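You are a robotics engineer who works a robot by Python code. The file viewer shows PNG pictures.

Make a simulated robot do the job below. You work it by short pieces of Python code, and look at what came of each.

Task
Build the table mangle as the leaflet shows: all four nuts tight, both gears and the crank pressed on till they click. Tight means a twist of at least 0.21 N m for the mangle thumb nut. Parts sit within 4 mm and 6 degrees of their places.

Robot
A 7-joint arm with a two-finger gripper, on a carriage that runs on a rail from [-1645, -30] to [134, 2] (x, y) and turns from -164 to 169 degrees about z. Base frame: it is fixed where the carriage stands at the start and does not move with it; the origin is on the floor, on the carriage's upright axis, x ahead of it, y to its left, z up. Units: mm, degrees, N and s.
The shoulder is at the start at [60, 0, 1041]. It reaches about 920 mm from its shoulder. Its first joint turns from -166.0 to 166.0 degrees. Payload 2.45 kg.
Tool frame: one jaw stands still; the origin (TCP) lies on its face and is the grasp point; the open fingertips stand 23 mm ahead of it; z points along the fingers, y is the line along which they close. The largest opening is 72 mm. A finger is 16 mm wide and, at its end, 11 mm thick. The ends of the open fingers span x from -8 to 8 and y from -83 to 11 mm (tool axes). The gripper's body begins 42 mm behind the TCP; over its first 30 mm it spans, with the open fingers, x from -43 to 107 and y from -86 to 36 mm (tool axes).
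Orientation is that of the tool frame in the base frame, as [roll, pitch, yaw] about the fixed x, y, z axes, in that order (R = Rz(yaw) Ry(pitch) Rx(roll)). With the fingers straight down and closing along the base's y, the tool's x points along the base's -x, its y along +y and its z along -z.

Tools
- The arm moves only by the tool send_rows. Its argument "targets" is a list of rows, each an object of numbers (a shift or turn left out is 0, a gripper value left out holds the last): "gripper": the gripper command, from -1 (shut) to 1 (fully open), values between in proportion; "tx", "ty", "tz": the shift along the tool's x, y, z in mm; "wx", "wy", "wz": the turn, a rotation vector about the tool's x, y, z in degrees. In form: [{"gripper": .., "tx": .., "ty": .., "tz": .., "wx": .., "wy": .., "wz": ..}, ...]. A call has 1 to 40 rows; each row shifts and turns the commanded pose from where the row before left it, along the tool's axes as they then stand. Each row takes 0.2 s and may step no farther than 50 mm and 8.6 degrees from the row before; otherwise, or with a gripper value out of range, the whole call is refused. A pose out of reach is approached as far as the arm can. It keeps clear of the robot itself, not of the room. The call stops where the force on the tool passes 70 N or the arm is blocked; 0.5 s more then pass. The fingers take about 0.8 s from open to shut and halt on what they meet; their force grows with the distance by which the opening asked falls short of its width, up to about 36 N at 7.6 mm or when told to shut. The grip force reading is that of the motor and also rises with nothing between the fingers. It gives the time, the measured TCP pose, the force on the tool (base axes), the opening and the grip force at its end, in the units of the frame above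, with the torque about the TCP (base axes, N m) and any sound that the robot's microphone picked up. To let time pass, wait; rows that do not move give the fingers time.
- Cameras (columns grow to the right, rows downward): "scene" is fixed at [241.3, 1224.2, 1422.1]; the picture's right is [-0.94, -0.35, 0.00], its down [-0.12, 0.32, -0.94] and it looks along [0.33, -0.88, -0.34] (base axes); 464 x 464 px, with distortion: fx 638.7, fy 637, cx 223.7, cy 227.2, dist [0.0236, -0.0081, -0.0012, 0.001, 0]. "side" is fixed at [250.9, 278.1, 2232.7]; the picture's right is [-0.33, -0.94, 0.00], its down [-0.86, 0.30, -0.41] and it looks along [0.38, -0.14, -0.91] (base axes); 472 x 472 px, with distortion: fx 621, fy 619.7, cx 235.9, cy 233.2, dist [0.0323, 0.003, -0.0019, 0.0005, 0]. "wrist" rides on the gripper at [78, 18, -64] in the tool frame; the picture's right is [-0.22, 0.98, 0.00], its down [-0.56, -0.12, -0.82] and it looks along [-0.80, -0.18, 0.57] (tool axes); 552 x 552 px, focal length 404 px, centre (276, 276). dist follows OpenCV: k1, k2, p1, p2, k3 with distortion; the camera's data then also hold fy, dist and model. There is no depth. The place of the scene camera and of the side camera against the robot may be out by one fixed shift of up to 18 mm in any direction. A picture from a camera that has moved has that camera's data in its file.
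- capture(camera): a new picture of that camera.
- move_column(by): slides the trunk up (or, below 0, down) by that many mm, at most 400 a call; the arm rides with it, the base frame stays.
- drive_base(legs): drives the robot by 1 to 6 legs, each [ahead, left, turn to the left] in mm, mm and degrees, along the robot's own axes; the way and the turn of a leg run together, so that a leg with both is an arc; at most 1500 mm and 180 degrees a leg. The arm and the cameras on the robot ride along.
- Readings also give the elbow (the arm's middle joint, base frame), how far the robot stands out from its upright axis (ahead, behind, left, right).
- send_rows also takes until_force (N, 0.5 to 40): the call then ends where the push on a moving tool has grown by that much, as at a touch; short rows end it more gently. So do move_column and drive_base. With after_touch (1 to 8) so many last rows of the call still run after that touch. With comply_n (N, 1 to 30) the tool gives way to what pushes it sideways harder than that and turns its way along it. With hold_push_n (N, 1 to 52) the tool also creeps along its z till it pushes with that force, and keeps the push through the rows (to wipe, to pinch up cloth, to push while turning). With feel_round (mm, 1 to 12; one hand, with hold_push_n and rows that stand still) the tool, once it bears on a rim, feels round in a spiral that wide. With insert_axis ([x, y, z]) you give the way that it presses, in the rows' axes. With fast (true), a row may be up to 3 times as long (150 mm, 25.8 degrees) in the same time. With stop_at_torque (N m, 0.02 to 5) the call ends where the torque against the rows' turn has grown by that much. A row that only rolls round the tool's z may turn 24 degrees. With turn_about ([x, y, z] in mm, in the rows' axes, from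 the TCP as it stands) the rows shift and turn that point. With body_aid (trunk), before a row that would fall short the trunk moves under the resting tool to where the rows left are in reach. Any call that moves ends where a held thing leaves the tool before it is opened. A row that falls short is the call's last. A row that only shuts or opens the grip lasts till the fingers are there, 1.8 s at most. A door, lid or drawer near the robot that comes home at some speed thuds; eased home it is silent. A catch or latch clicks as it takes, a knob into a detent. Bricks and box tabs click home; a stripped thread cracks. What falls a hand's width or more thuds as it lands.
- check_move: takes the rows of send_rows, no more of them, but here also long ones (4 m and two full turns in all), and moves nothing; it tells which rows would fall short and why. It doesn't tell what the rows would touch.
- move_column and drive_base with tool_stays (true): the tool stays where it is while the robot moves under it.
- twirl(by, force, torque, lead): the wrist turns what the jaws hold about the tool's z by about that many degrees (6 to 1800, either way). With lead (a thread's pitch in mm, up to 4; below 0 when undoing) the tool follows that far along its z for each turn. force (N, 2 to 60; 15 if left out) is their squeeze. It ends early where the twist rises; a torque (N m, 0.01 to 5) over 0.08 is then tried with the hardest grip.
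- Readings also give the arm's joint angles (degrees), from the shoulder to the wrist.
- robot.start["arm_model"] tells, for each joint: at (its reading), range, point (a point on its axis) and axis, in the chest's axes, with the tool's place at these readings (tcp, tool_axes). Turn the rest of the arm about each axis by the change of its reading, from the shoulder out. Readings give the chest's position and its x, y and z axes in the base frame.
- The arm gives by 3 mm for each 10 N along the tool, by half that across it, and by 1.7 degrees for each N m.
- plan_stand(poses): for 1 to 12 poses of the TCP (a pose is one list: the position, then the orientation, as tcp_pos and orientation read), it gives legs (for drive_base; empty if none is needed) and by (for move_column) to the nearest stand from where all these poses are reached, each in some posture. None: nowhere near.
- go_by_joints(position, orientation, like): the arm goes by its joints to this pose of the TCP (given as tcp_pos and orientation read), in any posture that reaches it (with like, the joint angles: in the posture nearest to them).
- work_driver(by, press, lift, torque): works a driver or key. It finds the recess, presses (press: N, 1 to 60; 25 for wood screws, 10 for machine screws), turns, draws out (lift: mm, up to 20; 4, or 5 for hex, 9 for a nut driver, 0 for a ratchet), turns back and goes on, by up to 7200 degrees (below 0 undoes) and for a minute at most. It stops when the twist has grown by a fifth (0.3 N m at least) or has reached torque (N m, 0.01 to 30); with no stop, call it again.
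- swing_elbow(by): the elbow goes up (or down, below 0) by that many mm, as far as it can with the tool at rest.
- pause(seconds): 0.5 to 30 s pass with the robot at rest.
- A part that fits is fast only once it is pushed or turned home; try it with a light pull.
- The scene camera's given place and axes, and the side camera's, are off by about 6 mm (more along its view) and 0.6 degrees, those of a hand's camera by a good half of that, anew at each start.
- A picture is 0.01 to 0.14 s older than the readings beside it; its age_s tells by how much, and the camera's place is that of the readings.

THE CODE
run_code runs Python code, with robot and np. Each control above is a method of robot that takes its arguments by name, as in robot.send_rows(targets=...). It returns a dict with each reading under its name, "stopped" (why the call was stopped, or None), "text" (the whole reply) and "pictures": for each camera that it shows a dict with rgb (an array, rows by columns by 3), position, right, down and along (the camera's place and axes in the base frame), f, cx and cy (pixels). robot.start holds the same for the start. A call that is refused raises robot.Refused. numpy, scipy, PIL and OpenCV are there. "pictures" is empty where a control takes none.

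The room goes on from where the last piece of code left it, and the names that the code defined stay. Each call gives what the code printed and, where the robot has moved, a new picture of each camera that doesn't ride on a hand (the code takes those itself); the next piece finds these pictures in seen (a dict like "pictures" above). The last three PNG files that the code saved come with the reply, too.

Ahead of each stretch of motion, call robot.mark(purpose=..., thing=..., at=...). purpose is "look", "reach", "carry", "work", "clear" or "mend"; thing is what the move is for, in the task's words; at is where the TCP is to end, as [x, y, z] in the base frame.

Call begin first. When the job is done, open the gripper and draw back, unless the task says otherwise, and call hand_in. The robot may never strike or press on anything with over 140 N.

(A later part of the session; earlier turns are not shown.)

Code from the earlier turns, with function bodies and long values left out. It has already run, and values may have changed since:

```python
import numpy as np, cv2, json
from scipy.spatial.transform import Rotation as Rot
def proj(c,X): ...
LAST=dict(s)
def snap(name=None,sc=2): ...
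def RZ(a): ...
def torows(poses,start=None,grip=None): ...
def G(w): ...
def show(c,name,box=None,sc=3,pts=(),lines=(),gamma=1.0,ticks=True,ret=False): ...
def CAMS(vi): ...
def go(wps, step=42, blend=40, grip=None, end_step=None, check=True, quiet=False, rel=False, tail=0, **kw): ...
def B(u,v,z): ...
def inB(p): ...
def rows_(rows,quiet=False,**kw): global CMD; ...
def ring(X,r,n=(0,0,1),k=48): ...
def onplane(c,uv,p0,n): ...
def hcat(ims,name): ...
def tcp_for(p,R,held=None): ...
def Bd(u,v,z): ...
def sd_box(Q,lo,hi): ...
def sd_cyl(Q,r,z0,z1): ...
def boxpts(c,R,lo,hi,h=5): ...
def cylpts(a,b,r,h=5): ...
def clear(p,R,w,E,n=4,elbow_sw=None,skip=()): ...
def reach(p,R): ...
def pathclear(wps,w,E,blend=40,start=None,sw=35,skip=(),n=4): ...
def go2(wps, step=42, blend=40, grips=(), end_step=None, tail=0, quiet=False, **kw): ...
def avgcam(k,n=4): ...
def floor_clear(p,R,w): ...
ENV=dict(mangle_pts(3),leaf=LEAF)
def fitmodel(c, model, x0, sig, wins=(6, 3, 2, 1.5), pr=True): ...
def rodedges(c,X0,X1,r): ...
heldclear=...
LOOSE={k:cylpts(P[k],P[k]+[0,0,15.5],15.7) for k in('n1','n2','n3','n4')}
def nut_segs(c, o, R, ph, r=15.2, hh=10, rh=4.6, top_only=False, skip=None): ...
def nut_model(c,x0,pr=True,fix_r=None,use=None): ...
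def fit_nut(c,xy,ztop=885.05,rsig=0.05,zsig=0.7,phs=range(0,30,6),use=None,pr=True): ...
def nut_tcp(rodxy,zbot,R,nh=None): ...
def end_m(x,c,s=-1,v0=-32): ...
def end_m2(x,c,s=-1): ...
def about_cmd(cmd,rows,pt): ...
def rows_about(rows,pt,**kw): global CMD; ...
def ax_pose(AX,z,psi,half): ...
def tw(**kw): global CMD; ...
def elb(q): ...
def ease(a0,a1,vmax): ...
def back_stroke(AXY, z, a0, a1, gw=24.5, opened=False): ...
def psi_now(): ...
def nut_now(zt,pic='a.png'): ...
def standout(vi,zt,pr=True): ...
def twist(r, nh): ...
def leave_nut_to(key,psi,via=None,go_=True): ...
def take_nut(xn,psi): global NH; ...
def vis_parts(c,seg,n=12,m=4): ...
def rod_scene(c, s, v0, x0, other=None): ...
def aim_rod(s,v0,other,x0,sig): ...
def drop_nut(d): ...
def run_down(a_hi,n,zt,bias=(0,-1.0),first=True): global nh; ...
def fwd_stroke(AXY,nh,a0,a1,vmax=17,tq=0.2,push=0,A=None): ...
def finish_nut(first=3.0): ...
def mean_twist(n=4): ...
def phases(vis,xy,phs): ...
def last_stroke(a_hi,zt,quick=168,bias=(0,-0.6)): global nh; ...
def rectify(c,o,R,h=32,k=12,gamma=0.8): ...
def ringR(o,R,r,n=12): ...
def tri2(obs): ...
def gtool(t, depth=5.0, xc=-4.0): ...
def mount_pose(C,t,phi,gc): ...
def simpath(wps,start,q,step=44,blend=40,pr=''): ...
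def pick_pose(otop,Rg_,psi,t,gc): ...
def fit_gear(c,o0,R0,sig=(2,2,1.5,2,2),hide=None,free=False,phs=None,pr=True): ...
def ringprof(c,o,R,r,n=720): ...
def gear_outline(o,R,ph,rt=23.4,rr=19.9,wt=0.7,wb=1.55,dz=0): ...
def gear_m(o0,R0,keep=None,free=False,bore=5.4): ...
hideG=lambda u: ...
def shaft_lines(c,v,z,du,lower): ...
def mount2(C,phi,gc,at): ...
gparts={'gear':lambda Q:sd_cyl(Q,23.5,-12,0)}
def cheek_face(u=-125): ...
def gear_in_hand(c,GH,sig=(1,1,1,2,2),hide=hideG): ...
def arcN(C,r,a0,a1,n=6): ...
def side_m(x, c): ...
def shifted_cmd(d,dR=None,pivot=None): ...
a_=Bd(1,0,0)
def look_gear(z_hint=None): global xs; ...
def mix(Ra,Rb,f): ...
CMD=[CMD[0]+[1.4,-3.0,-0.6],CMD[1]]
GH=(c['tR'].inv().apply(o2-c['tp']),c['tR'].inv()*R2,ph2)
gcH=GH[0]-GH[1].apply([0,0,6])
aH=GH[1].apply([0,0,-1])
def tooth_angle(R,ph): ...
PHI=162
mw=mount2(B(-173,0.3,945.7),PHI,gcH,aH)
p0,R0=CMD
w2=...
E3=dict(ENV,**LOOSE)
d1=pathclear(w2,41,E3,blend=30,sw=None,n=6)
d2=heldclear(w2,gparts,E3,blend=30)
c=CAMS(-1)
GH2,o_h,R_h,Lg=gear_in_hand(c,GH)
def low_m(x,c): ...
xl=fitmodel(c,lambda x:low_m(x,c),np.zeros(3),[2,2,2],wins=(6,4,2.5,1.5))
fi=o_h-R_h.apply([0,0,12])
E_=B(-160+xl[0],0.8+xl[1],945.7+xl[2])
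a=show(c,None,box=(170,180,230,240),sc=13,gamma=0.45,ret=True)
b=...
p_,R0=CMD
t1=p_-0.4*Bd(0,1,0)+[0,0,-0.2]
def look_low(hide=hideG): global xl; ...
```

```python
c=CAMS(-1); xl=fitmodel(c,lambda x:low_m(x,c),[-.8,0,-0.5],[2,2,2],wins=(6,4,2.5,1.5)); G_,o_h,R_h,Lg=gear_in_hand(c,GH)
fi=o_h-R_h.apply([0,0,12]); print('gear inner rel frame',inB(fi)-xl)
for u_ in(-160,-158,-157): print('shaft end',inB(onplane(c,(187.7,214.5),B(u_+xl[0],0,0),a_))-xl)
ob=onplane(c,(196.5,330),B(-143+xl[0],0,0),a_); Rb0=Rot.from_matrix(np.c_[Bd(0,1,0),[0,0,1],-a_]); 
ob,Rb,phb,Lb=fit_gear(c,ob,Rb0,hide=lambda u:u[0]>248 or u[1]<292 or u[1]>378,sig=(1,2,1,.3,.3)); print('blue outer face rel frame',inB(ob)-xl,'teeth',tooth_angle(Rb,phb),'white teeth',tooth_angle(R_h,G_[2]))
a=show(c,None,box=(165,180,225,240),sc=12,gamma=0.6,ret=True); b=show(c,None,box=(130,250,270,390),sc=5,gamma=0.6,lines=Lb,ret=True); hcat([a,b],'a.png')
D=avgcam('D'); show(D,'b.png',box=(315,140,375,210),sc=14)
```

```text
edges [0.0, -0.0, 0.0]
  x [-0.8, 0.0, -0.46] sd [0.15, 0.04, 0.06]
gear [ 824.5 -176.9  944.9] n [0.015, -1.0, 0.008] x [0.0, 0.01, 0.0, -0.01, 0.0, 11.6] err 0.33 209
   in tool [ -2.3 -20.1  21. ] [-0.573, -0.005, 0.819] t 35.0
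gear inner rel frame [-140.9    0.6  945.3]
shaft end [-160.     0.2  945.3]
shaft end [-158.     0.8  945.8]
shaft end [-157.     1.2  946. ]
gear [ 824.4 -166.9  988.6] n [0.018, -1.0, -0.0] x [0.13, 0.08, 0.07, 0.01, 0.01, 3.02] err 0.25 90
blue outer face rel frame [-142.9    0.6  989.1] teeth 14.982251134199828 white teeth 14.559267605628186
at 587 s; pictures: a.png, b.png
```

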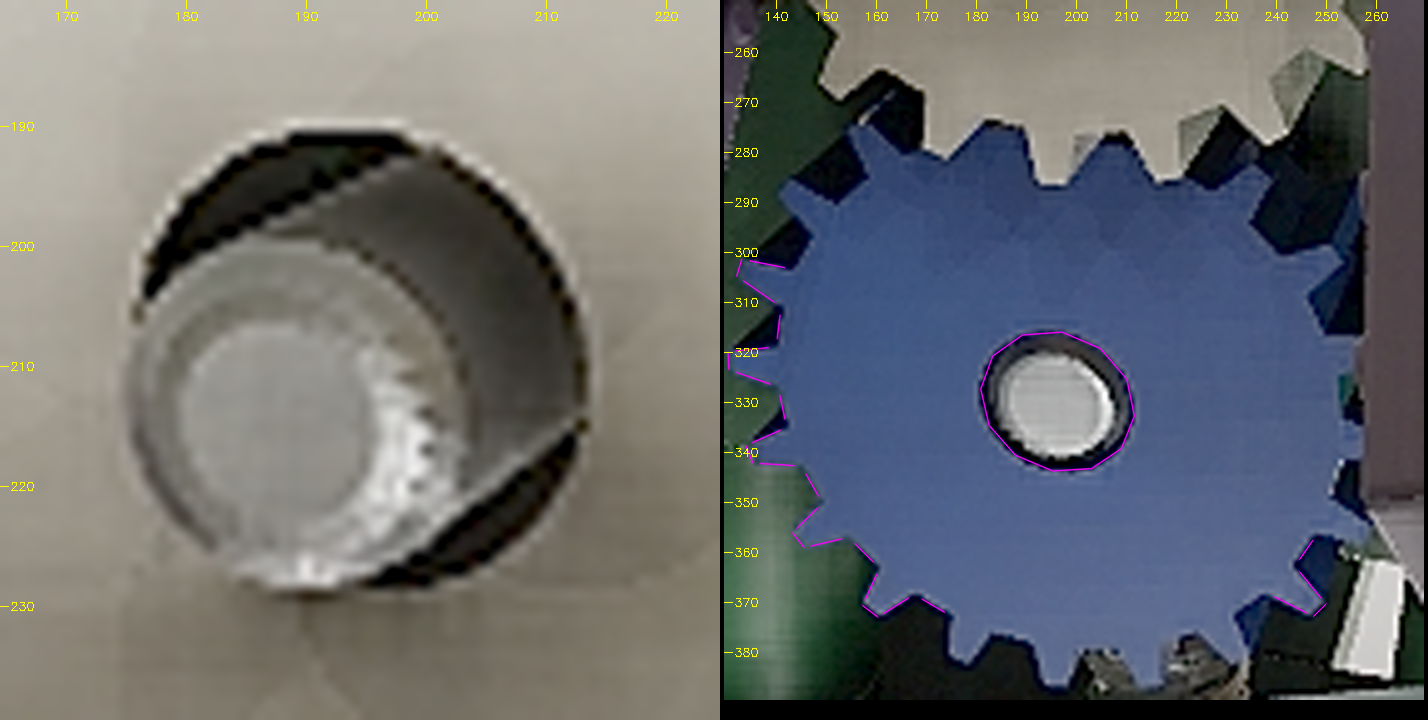

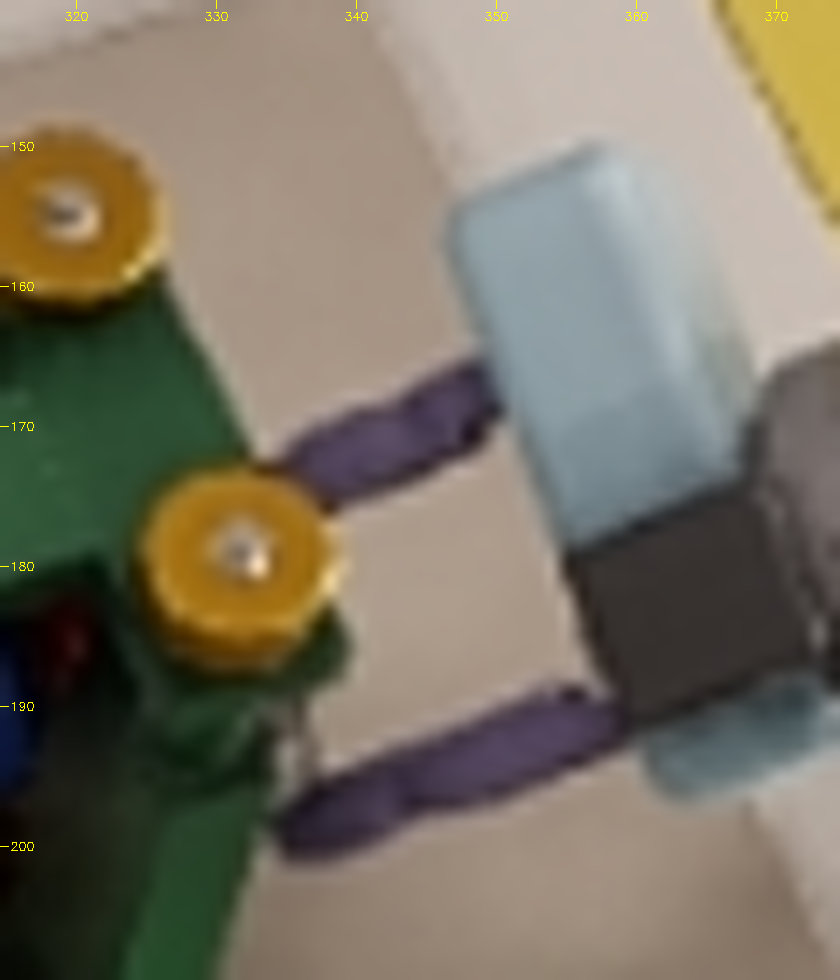

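```python
p_,R0=CMD; t1=p_+0.6*Bd(0,1,0)+[0,0,0.8]
robot.mark(purpose='work',thing='white gear',at=(t1+13*a_).tolist())
r=rows_(torows([(t1+s*a_,R0) for s in(-0.5,1,3.5,6.5,9.5,12,14,15.5)],start=tuple(CMD)),until_force=9)
GH2=look_low()
```

```text
t 589.3 F [-1.2, -3.1, -1.3] T [-0.05, 0.0, -0.03] w 40.4 gf 34.8 q [47.8, 76.3, 45.8, 58.8, -13.6, 83.4, -155.9] stop stopped in row 8: the force on the tool changed by as much as was asked; the commanded pose now lies on the row's line, as far along as the tool got
   > heard: snap
   > stopped in row 8: the force on the tool changed by as much as was asked; the commanded pose now lies on the row's line, as far along as the tool got
   at [ 802.6 -179.5  948.9] cmd [ 802.4 -179.5  949.7] dev [ 0.3  0.  -0.8] [-0.02, -0.01, -0.02]
view 195
gear [ 824.6 -166.4  945.4] n [0.017, -1.0, -0.004] x [0.01, 0.02, 0.0, 0.04, -0.05, 11.66] err 0.32 208
   in tool [ -2.3 -20.1  21. ] [-0.577, -0.008, 0.817] t 35.3
frame [-1.  -0.2 -0.5] gear inner face [-131.3    0.8  945.4] rel frame [-130.3    1.   945.9]
at 589 s; pictures: scene, side, a.png
```

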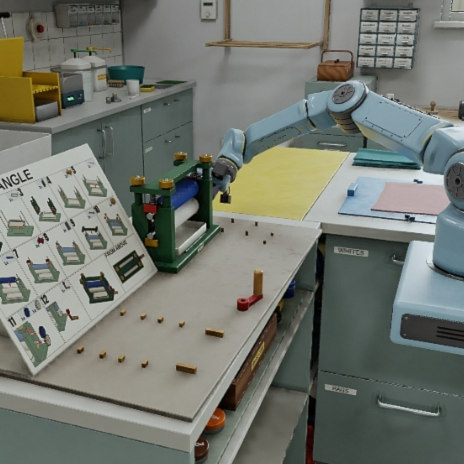

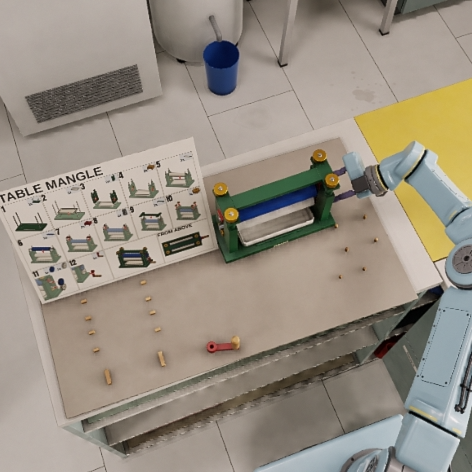

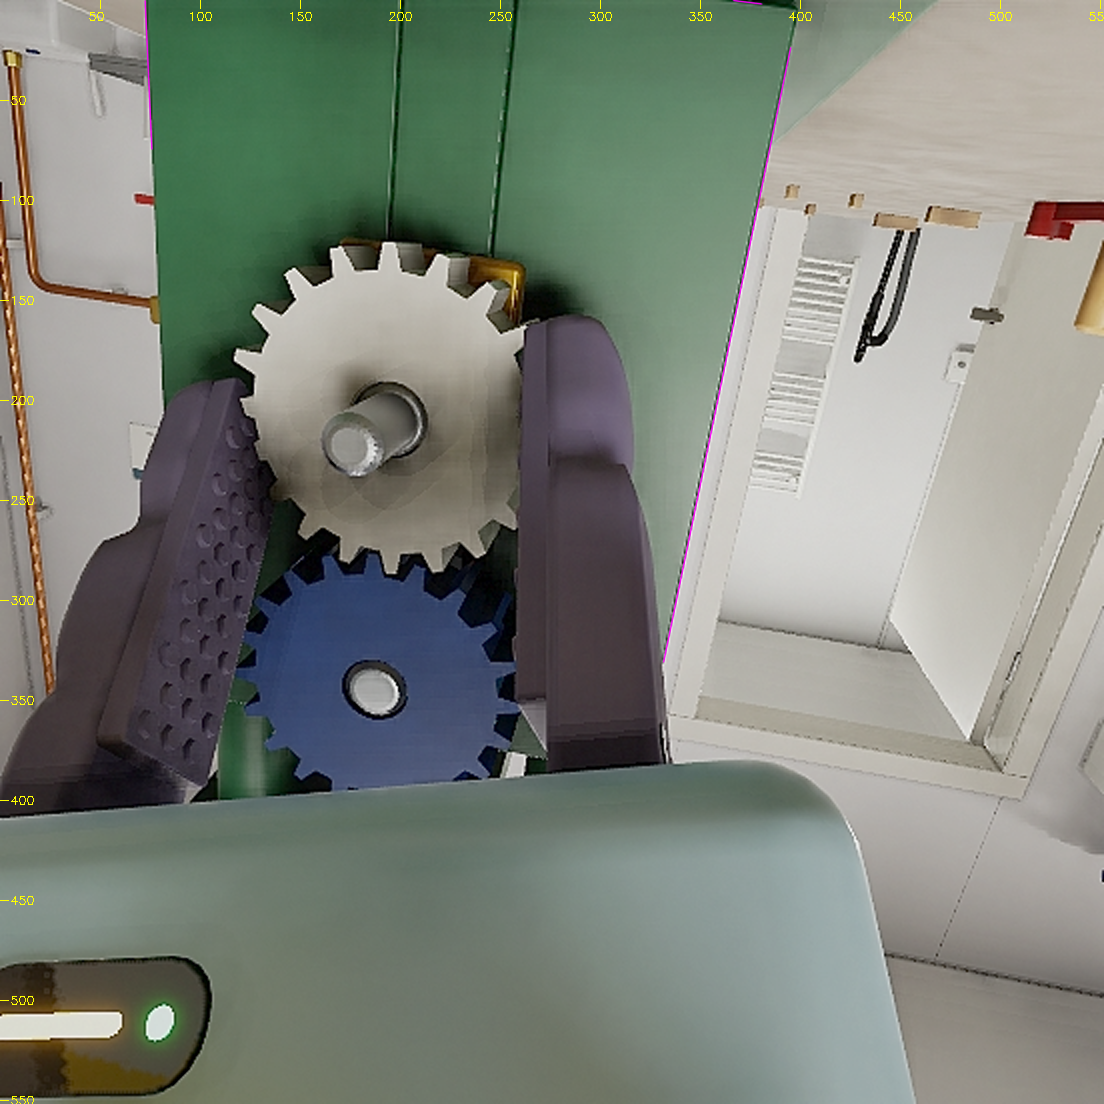

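```python
p_,R0=CMD
robot.mark(purpose='work',thing='white gear',at=(p_-4*a_).tolist())
r=rows_(torows([(p_-s*a_,R0) for s in(1.2,2.4,3.4,4.2)],start=tuple(CMD)),until_force=8)
GH2=look_low()
ims=[]
for vi,box in((150,(380,210,490,365)),(168,(385,125,500,210)),(152,(410,165,520,245)),(193,(490,85,552,175))):
    ims.append(show(CAMS(vi),None,box=box,sc=5 if vi!=150 else 4,gamma=0.7,ret=True))
hcat(ims,'b.png')
```

```text
t 590.8 F [-1.7, 1.8, 0.3] T [0.0, 0.0, -0.02] w 40.4 gf 35.0 q [47.8, 76.5, 45.8, 58.5, -13.8, 83.7, -156.1] stop stopped in row 4: the force on the tool changed by as much as was asked; the commanded pose now lies on the row's line, as far along as the tool got
   > stopped in row 4: the force on the tool changed by as much as was asked; the commanded pose now lies on the row's line, as far along as the tool got
   at [ 802.8 -179.6  948.9] cmd [ 802.4 -179.6  949.7] dev [ 0.4  0.  -0.8] [0.01, -0.03, 0.07]
view 196
gear [ 824.7 -166.5  945.4] n [0.02, -1.0, -0.003] x [0.0, 0.02, 0.0, 0.03, -0.02, 11.68] err 0.32 208
   in tool [ -2.3 -20.1  21. ] [-0.577, -0.006, 0.817] t 35.2
frame [-1.  -0.2 -0.5] gear inner face [-131.4    0.9  945.4] rel frame [-130.4    1.1  945.9]
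at 591 s; pictures: scene, side, a.png, b.png
```

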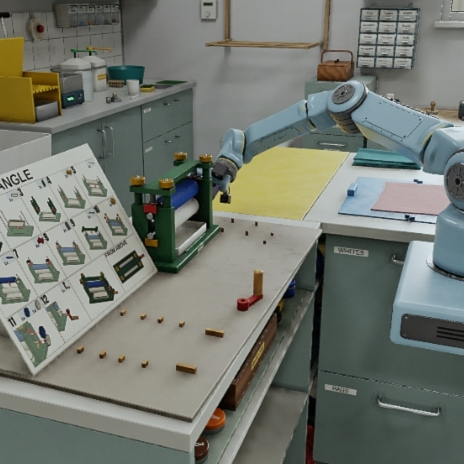

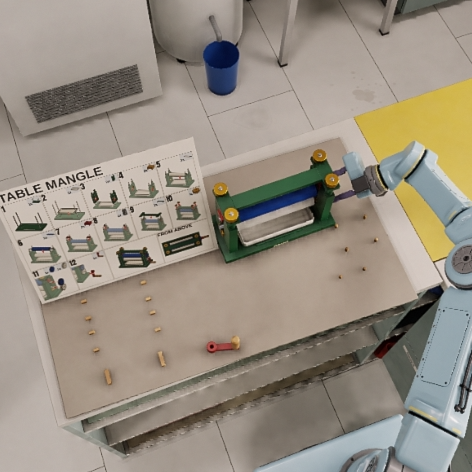

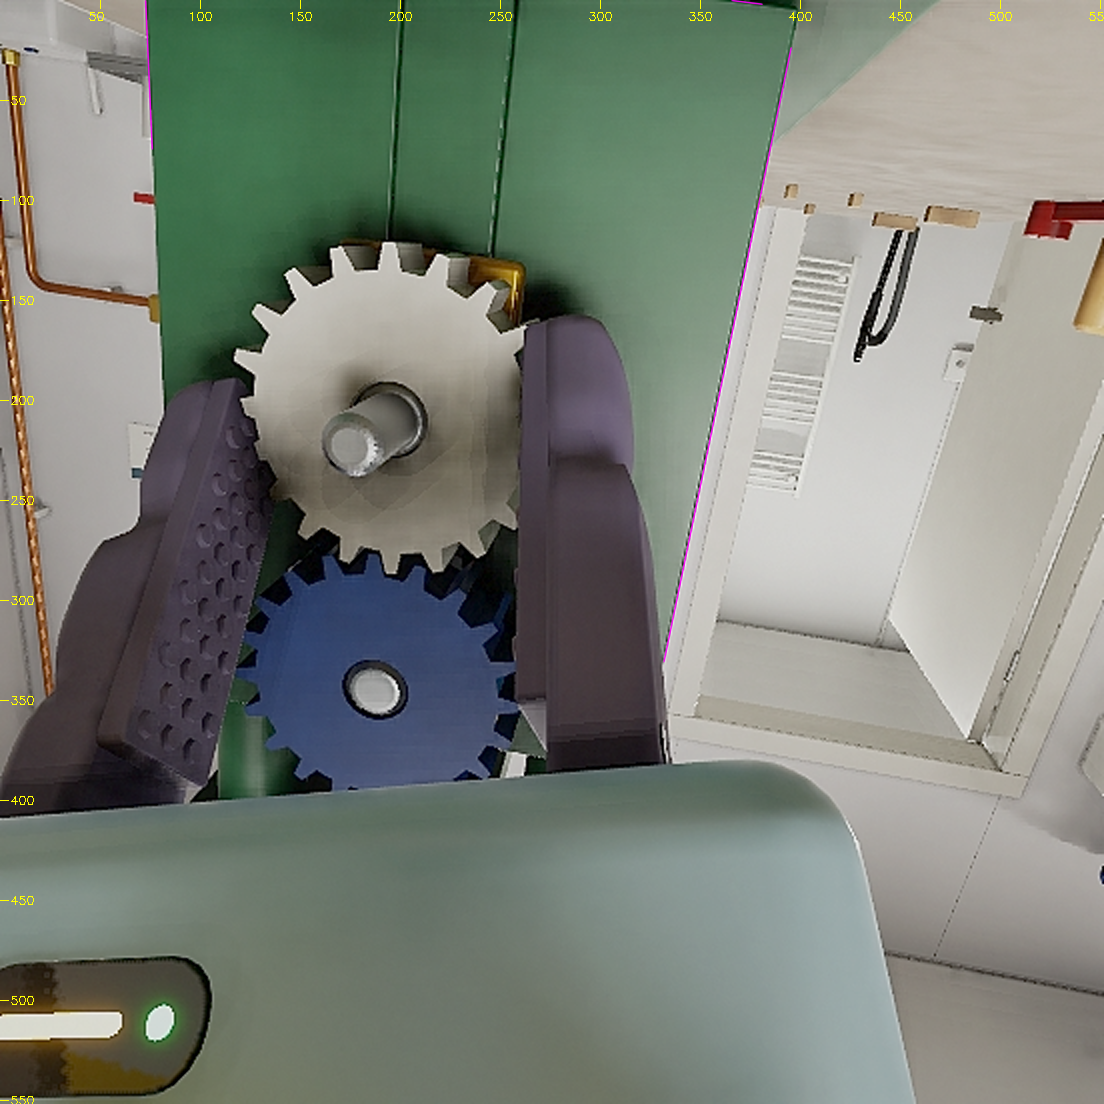

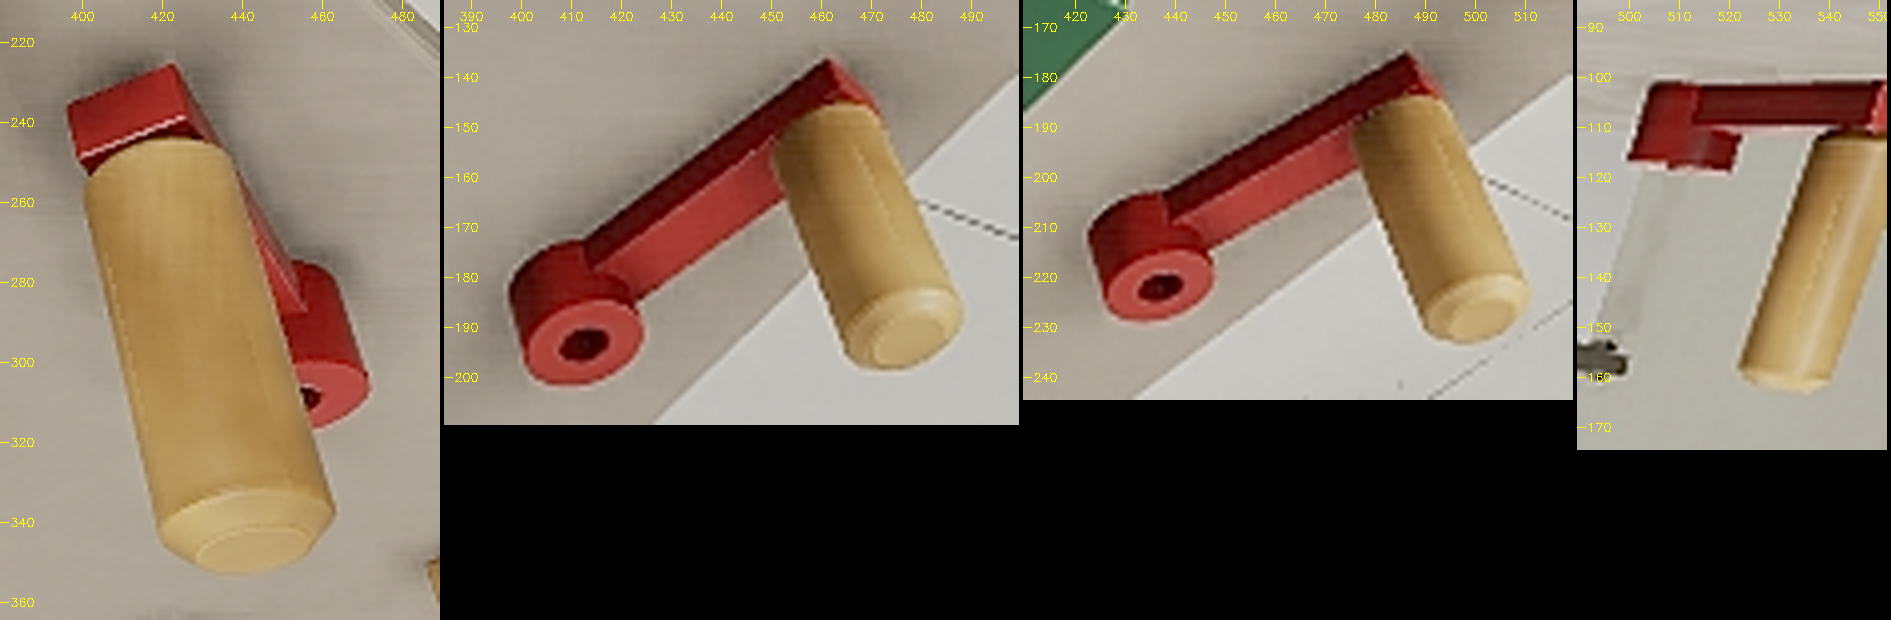

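```python
print('hub top',tri2([(CAMS(168),(412.5,193.2)),(CAMS(152),(437,221.8)),(CAMS(165),(352,289.5)),(CAMS(123),(447,298.5))]))
print('handle top',tri2([(CAMS(168),(477.2,192.5)),(CAMS(152),(501,228)),(CAMS(150),(442.5,346.5))]))
CP=dict(L=52.,rh=11.,hh=16.,rb=4.3,aw=7.,at=8.,rg=9.,hg=60.5,ae=7.)
def crank_lines(c,o,R,P_=None):
    # o: centre of the hub's lower face; R: x along the arm, z along the handle
    q=P_ or CP; T=lambda x,y,z:o+R.apply([x,y,z]); n=R.apply([0,0,1]); L=[ring(T(0,0,q['hh']),q['rh'],n),ring(T(0,0,q['hh']),q['rb'],n),ring(T(0,0,0),q['rh'],n),ring(T(q['L'],0,q['hg']-3),q['rg'],n)]
    L+=rodedges(c,T(q['L'],0,q['at']+2),T(q['L'],0,q['hg']-3),q['rg'])
    for z in(0,q['at']): L+=[[T(8.5,q['aw'],z),T(q['L']+q['ae'],q['aw'],z),T(q['L']+q['ae'],-q['aw'],z),T(8.5,-q['aw'],z)]]
    return L
hub=tri2([(CAMS(168),(412.5,193.2)),(CAMS(152),(437,221.8)),(CAMS(165),(352,289.5)),(CAMS(123),(447,298.5))]); hd=tri2([(CAMS(168),(477.2,192.5)),(CAMS(152),(501,228)),(CAMS(150),(442.5,346.5))])
CRo=np.r_[hub[:2],869.5]; CRy=np.degrees(np.arctan2(hd[1]-hub[1],hd[0]-hub[0])); CRR=RZ(CRy); CP['L']=np.linalg.norm((hd-hub)[:2]); print(CRo,CRy,CP['L'])
hcat([show(CAMS(vi),None,box=box,sc=5 if vi!=150 else 4,gamma=0.7,ret=True,lines=crank_lines(CAMS(vi),CRo,CRR)) for vi,box in((150,(380,210,490,365)),(168,(385,125,500,210)),(152,(410,165,520,245)),(193,(490,85,552,175)))],'b.png')
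```

```text
hub top [578.9 209.9 885.2]
handle top [566.1 159.3 928.7]
[578.9 209.9 869.5] -104.16116105539474 52.18302155898084
at 591 s; pictures: b.png
```

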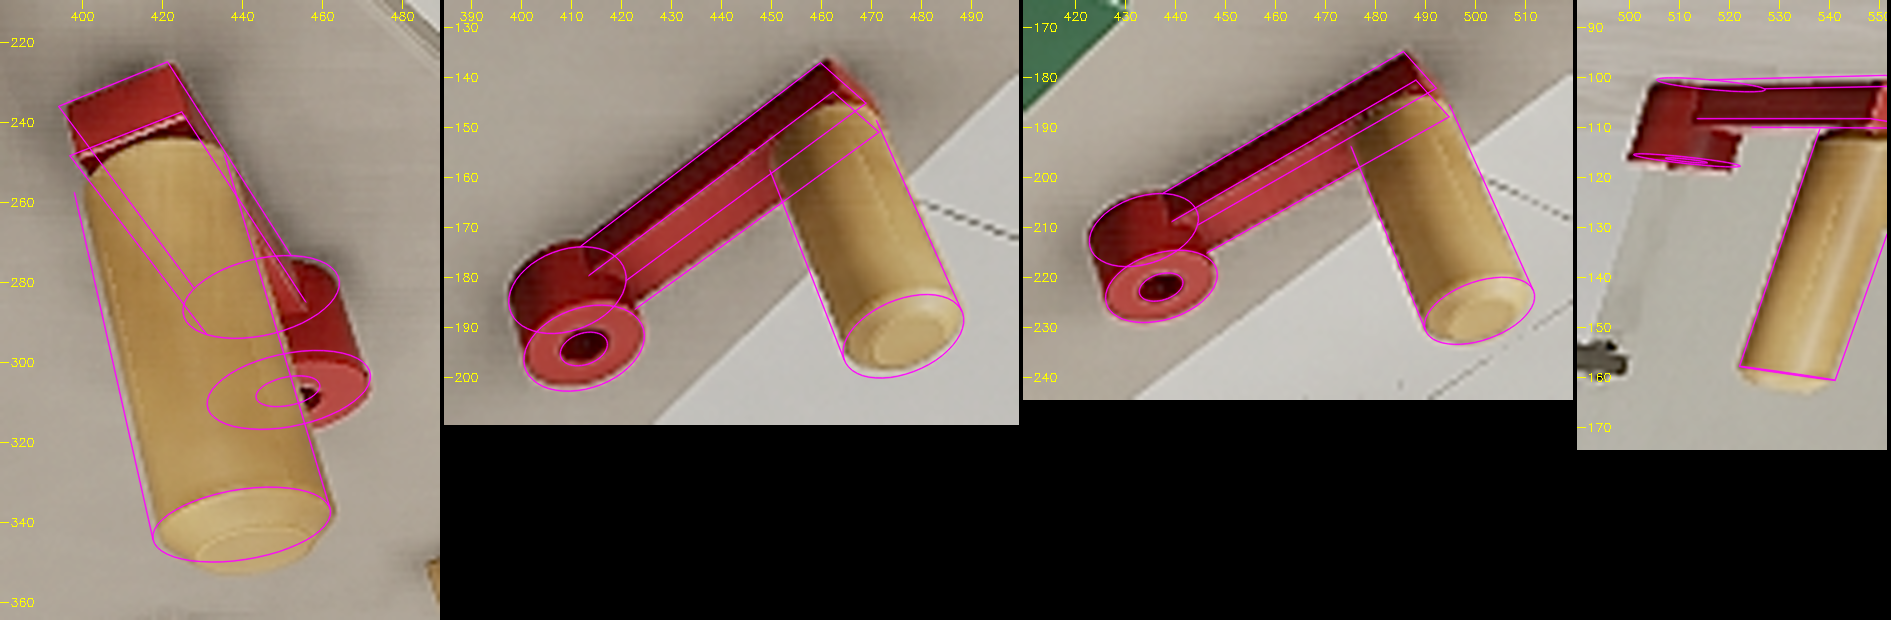

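```python
CP.update(rh=10.9,rg=8.6,rb=4.1,hh=15.9,hg=59.7)
ENV['gearW']=cylpts(B(-131,0.8,946),B(-143,0.8,946),23.4); ENV.pop('handle',None)
def crank_pts(o,R): return np.vstack([cylpts(o+R.apply([52,0,8]),o+R.apply([52,0,60]),8.7),boxpts(o,R,(12,-7,0),(59,7,8))])
LOOSE['crank']=crank_pts(CRo,CRR)
def crank_world(u,v=0.9,z=945.9): return B(u,v,z),Rot.from_matrix(np.c_[[0,0,-1.],np.cross(-a_,[0,0,-1.]),-a_])
TC=37; gcC,aC=gtool(TC,depth=4.5); gcC[1]=-10.2; PHI=157.5
oM,RM=crank_world(-168); mc=mount2(oM-6*a_,PHI,gcC,aC); HC=(mc[1].inv().apply(oM-mc[0]),mc[1].inv()*RM); print(HC[0],reach(*mc),floor_clear(*mc,22))
pc=tcp_for(CRo,CRR,HC); print(pc[0],'psi',np.degrees(np.arctan2(*(-pc[1].apply([1,0,0]))[[1,0]])))
pc1=(pc[0]+pc[1].apply([0,6,0]),pc[1]); hv=(pc1[0]+[0,0,40],pc[1])
p_,R0=CMD; q0_=p_+R0.apply([0,5,0])
wps=[(q0_-8*a_,R0),(q0_-46*a_+[-3,0,4],R0),(q0_-50*a_+[-90,0,25],mix(R0,hv[1],0.12)),(np.r_[625,-100,1010],mix(R0,hv[1],0.6)),(np.r_[580,150,1010],hv[1]),(hv[0]+[0,0,35],hv[1]),hv]
E2=dict(ENV,**LOOSE); pathclear(wps[1:],56,E2,blend=26,n=7,start=wps[0],sw=None); q=simpath(wps+[pc],tuple(CMD),np.array(LAST['joint angles']),blend=26,pr='pick'); print(clear(*pc1,36,E2,n=5))
w2=[(pc[0]+[0,0,60],pc[1]),(np.r_[600,60,985],mix(pc[1],mc[1],0.1)),(np.r_[635,-140,990],mix(pc[1],mc[1],0.5)),(mc[0]+[-80,-16,22],mix(pc[1],mc[1],0.92)),(mc[0]+[-15,-9,3],mc[1]),mc]
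E3={k:v for k,v in E2.items() if k!='crank'}; q=simpath(w2,pc,q,blend=35,pr='mount'); pathclear(w2,22,E3,blend=35,start=pc,sw=None,n=6)
cparts={'hub':lambda Q:sd_cyl(Q,11,0,16),'arm':lambda Q:sd_box(Q,(0,-7,0),(59,7,8)),'grip':lambda Q:sd_cyl(Q-[52,0,0],8.7,8,60)}
HELD=HC; heldclear(w2,cparts,E3,blend=35,start=pc); mh=tcp_for(*crank_world(-142.5),HC); print(clear(*mh,22,E3,n=5)); simpath([mh],mc,q,pr='home')
```

```text
[ -6.4 -10.2  26.1] 691 25.781839502547314
[567.2 218.9 894.2] psi 98.33883894460527
   clear [(2, ('fix', 'gearW'), np.float64(0.0)), (7, ('mov', 'gearW'), np.float64(0.0)), (15, ('fix', 'cheekR'), np.float64(0.0)), (15, ('mov', 'cheekR'), np.float64(0.0)), (15, ('mov', 'gearB'), np.float64(0.0)), (18, ('fix', 'rollW'), np.float64(0.0)), (24, ('mov', 'rollW'), np.float64(0.02))] reach 685
   pick [-50.  52. -11. 109. -45.  54. -44.] margin j7 12 min|j6| 26 elbow [ 415.  259. 1328.] rows 21 max dq 17.0
[(5, 'fix', 'crank'), (19, 'mov', 'crank'), (58, 'body', 'crank'), (58, 'cam', 'crank'), (75, 'black', 'crank')]
   mount [  50.   80.   53.   52.  -23.   86. -157.] margin j7 15 min|j6| 20 elbow [ 471. -288. 1151.] rows 19 max dq 20.0
   clear [(11, ('fix', 'rollW'), np.float64(1.0)), (12, ('mov', 'rollW'), np.float64(1.0)), (27, ('fix', 'gearW'), np.float64(1.0)), (27, ('mov', 'gearW'), np.float64(1.0)), (30, ('mov', 'gearB'), np.float64(1.0)), (35, ('body', 'bridge'), np.float64(0.73))] reach 691
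   held clear [(8.8, ('arm', 'rollW'), np.float64(1.0)), (8.8, ('hub', 'rollW'), np.float64(1.0)), (20.1, ('grip', 'pegs'), np.float64(0.92)), (25.0, ('arm', 'gearW'), np.float64(1.0)), (25.0, ('hub', 'gearW'), np.float64(1.0))]
[(1, 'fix', 'gearW'), (2, 'mov', 'gearW'), (3, 'fix', 'rollW'), (5, 'mov', 'rollW'), (13, 'mov', 'gearB')]
   home [  51.   79.   54.   58.  -21.   80. -154.] margin j7 17 min|j6| 80 elbow [ 468. -289. 1161.] rows 2 max dq 3.0
at 591 s; pictures: none, as the robot has not moved
```

```python
gcC,aC=gtool(TC,depth=3.0); gcC[1]=-10.2
mc=mount2(oM-6*a_,PHI,gcC,aC); HC=(mc[1].inv().apply(oM-mc[0]),mc[1].inv()*RM); pc=tcp_for(CRo,CRR,HC); pc1=(pc[0]+pc[1].apply([0,6,0]),pc[1]); hv=(pc1[0]+[0,0,40],pc[1])
wps=[(q0_-8*a_,R0),(q0_-46*a_+[-3,0,4],R0),(q0_-50*a_+[-90,0,25],mix(R0,hv[1],0.12)),(np.r_[630,-100,1010],mix(R0,hv[1],0.6)),(np.r_[585,150,1010],hv[1]),(hv[0]+[0,0,35],hv[1]),hv]
robot.mark(purpose='clear',thing='white gear',at=wps[1][0].tolist())
rows=torows([(q0_+0.7*a_,R0)],start=tuple(CMD)); rows[0]['gripper']=G(56); rows_(rows+[{}],True)
robot.mark(purpose='reach',thing='crank',at=hv[0].tolist())
r=go2(wps,step=42,blend=26,end_step=8,grips=[(0.5,G(36))])
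snap(); c=CAMS(-1); show(c,'a.png',sc=2,lines=crank_lines(c,CRo,CRR),gamma=0.8)
```

```text
t 596.0 F [-0.2, -0.2, -0.1] T [-0.02, -0.02, 0.01] w 35.4 gf 0.1 q [-36.5, 46.1, 7.7, 110.6, -61.7, 66.1, -38.1] stop None
   at [561.7 217.7 934.1] cmd [561.3 218.  935.7] dev [ 0.4 -0.4 -1.5] [0.2, 0.12, 0.13]
   to aim [ 0.4 -0.4 -1.5] [0.2, 0.12, 0.13] rows 21
view 197
at 596 s; pictures: scene, side, a.png
```

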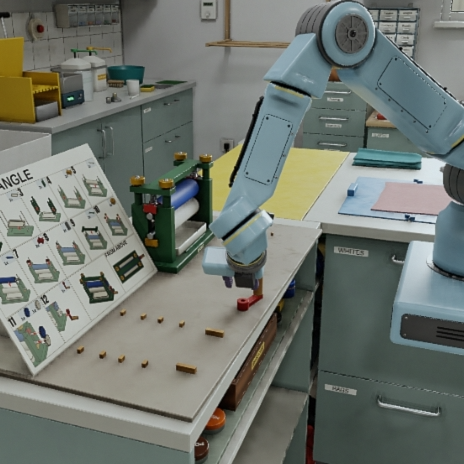

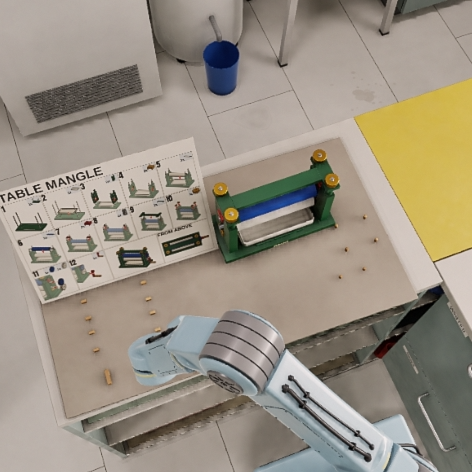

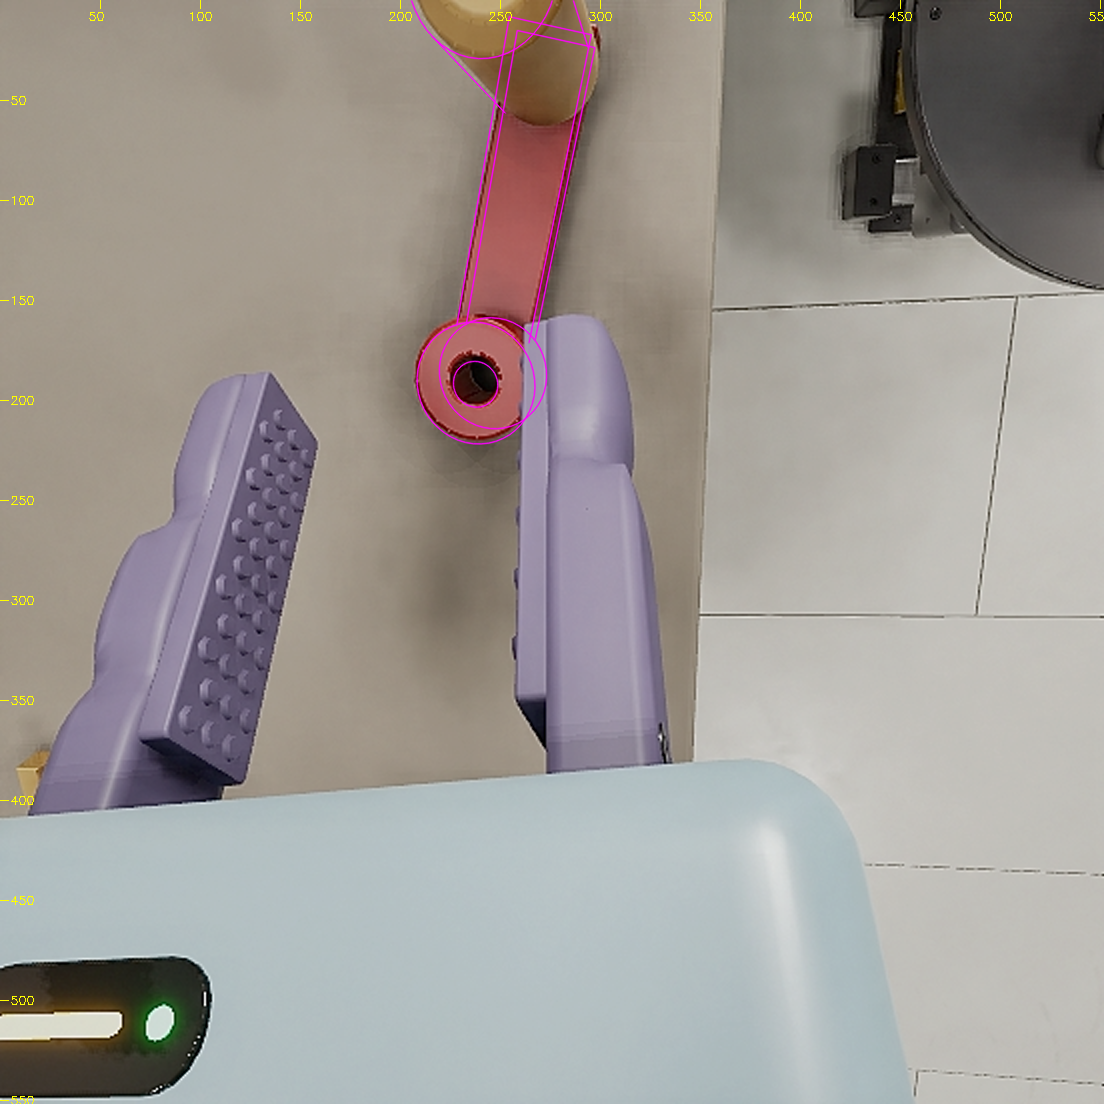

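```python
def crank_m(c,o0,R0,umax=256,free=False):
    def segs(x):
        o=o0+R0.apply(x[:3]); R=R0*Rot.from_rotvec(np.radians(x[3:6])); q=dict(CP)
        if free: q.update(rh=x[6],aw=x[7],rg=x[8])
        T=lambda a,b,z:o+R.apply([a,b,z]); cl=R.inv().apply(np.array(c['position'])-o); az=np.degrees(np.arctan2(cl[1],cl[0])); out=[]
        A=np.radians(np.arange(0,361,20))
        for a0,a1 in zip(A[:-1],A[1:]):
            far=np.cos((a0+a1)/2-np.radians(az))<-0.2
            out.append(([T(q['rh']*np.cos(a0),q['rh']*np.sin(a0),q['hh']-0.5),T(q['rh']*np.cos(a1),q['rh']*np.sin(a1),q['hh']-0.5)],far or abs(((np.degrees(a0+a1)/2+180)%360)-180)<35))
        for s in(1,-1):
            zz=0.3 if s*cl[1]>q['aw'] else q['at']-0.3
            for x0_,x1_ in((14,22),(22,30),(30,38)): out.append(([T(x0_,s*q['aw'],zz),T(x1_,s*q['aw'],zz)],True))
        for z0,z1 in((12,24),(24,38),(38,52)): out+=[(g,True) for g in rodedges(c,T(q['L'],0,z0),T(q['L'],0,z1),q['rg'])]
        return out
    x00=np.r_[np.zeros(6),CP['rh'],CP['aw'],CP['rg']]; keep=[]
    for i,(g,ok) in enumerate(segs(x00)):
        U=proj(c,g)
        if ok and U.min()>3 and U.max()<548 and not any((u[0]>umax and u[1]>152) for u in U): keep.append(i)
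    return lambda x:[g for i,(g,ok) in enumerate(segs(np.r_[x,x00[len(x):]])) if i in keep]
m=crank_m(c,CRo,CRR,free=True); x=fitmodel(c,m,np.r_[np.zeros(6),CP['rh'],CP['aw'],CP['rg']],[2,2,.7,.1,.1,2,.2,.2,.2],wins=(4,3,2,1.5))
CRo2=CRo+CRR.apply(x[:3]); CRR2=CRR*Rot.from_rotvec(np.radians([0,0,x[5]])); CP.update(rh=x[6],aw=x[7],rg=x[8]); print(CRo2)
show(c,'b.png',box=(190,0,320,235),sc=5,lines=m(x),gamma=0.8)
CMD=[CMD[0]+[0.3,-0.2,-0.8],CMD[1]]
pc=tcp_for(CRo2,CRR2,HC); pc1=(pc[0]+pc[1].apply([0,6,0]),pc[1])
robot.mark(purpose='reach',thing='crank',at=pc[0].tolist())
r=go([(pc1[0]+[0,0,16],pc[1]),pc1],step=15,blend=6,end_step=4)
snap(); c=CAMS(-1); m=crank_m(c,CRo2,CRR2); x=fitmodel(c,m,np.zeros(6),[2,2,1.5,.1,.1,1],wins=(5,3,2,1.5))
o_c=CRo2+CRR2.apply(x[:3]); hc=c['tR'].inv().apply(o_c-c['tp']); print('in tool',hc,'want',HC[0]); show(c,'a.png',box=(100,0,340,330),sc=4,lines=m(x),gamma=0.8)
```

```text
edges [0.2, 0.1, -0.0, -0.1, -0.2, -0.9, 0.0, 0.4, 0.2, 0.2, -0.3, -0.2, -0.1, -0.2, 0.5, 0.3, -0.3, 0.1, 0.1, 0.1]
  x [0.88, 0.72, -0.35, -0.0, -0.0, -0.98, 10.91, 6.73, 8.77] sd [0.14, 0.22, 0.54, 0.1, 0.1, 0.35, 0.1, 0.09, 0.11]
[579.4 208.8 869.1]
t 597.1 F [0.2, -0.1, 0.1] T [0.01, 0.06, -0.01] w 35.4 gf 0.2 q [-36.7, 51.1, 6.8, 109.7, -62.3, 62.5, -33.6] stop None
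   at [562.3 215.8 894.7] cmd [561.9 217.3 895.3] dev [ 0.4 -1.5 -0.6] [0.06, 0.1, 0.2]
   to aim [ 0.4 -1.5 -0.6] [0.06, 0.1, 0.2] rows 4
view 198
  edges [-0.0, -0.4, -0.9, 0.6, 0.3, 0.0, -0.1, -0.2, 0.1, 0.3, 0.2, -0.0, -0.5, 0.2, 0.2, -0.3, -0.1, -0.2, 0.1]
  x [-0.52, -0.63, 0.13, -0.01, -0.0, 0.19] sd [0.1, 0.17, 0.36, 0.1, 0.1, 0.25]
in tool [ -8.6 -15.7  25.4] want [ -7.3 -10.2  27.3]
at 597 s; pictures: scene, side, b.png, a.png
```

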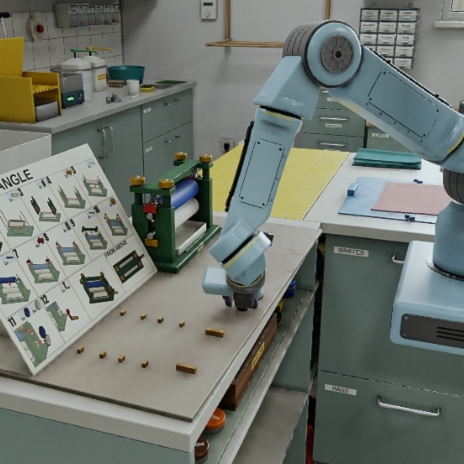

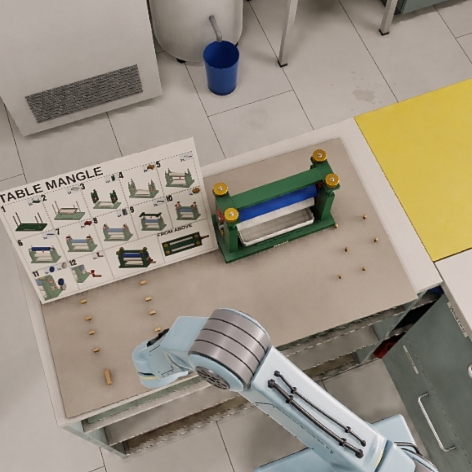

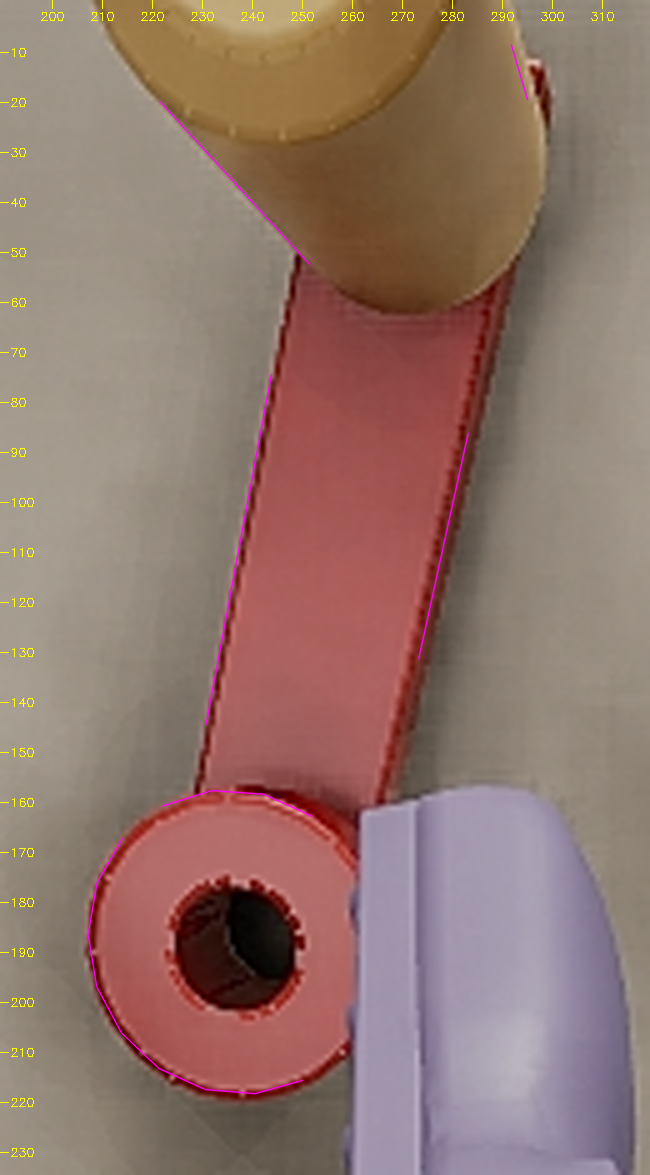

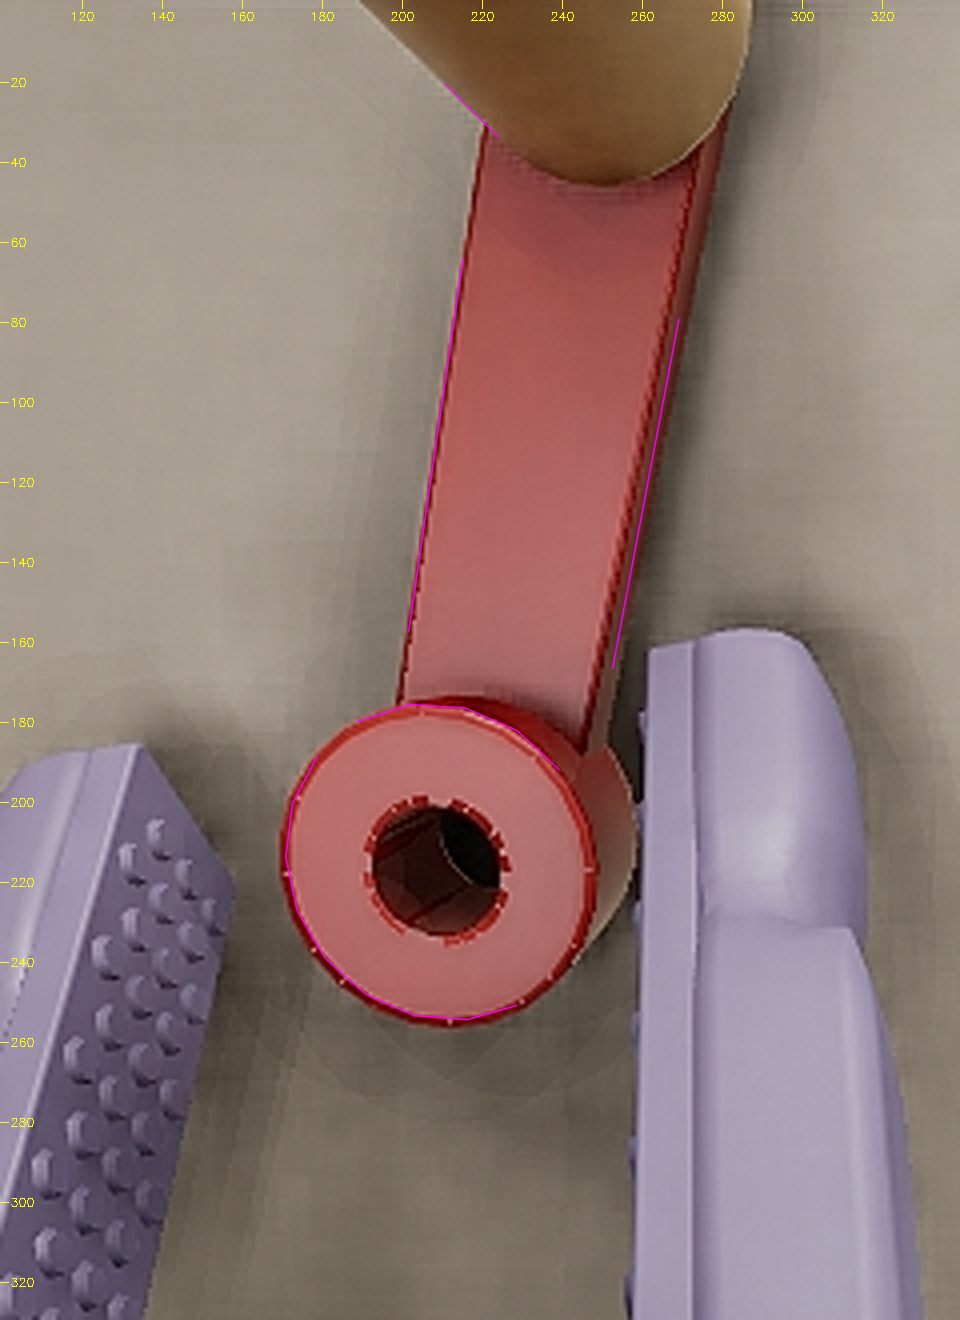

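```python
r=rows_([dict(tx=-0.7,ty=-2.7,tz=-0.8,gripper=G(29)),dict(tx=-0.6,ty=-2.4,tz=-0.7),dict(gripper=-1)])
snap(); c=CAMS(-1)
def crank_in_hand(c,HC,sig=(1.5,1.5,1.5,1,1,3),wins=(6,4,2.5,1.5)):
    o0=c['tp']+c['tR'].apply(HC[0]); R0=c['tR']*HC[1]; m=crank_m(c,o0,R0); x=fitmodel(c,m,np.zeros(6),sig,wins=wins)
    o=o0+R0.apply(x[:3]); R=R0*Rot.from_rotvec(np.radians(x[3:6])); H=(c['tR'].inv().apply(o-c['tp']),c['tR'].inv()*R); a=H[1].apply([0,0,-1])
    print('   in tool',H[0],a.round(3).tolist(),'t %.1f'%np.degrees(np.arctan2(-a[0],a[2]))); return H,o,R,m(x)
HC2,o_c,R_c,L=crank_in_hand(c,HC,sig=(1.5,1.5,1.5,.3,.3,3)); print(o_c,R_c.as_euler('xyz',degrees=True)); show(c,'a.png',box=(100,0,340,330),sc=4,lines=L,gamma=0.8)
```

```text
t 598.5 F [0.8, -0.9, 1.1] T [0.01, -0.01, 0.0] w 19.7 gf 35.6 q [-36.7, 51.4, 6.9, 108.5, -62.2, 63.2, -34.6] stop None
   at [567.1 219.4 894.6] cmd [566.8 219.9 895.7] dev [ 0.4 -0.5 -1.1] [0.1, 0.08, 0.23]
view 199
  edges [-0.1, -0.3, 1.1, 0.6, -0.2, -0.3, -0.1, -0.3, -0.1, 0.2, -0.1, -0.3, 0.1, -0.1, 0.8, 0.8]
  x [0.37, 0.18, 0.02, 0.02, 0.04, 0.79] sd [0.17, 0.22, 0.6, 0.3, 0.3, 0.3]
   in tool [ -6.9 -10.2  27.6] [-0.602, -0.0, 0.798] t 37.0
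[578.7 209.8 868.4] [  -0.1    0.1 -104.1]
at 599 s; pictures: scene, side, a.png
```

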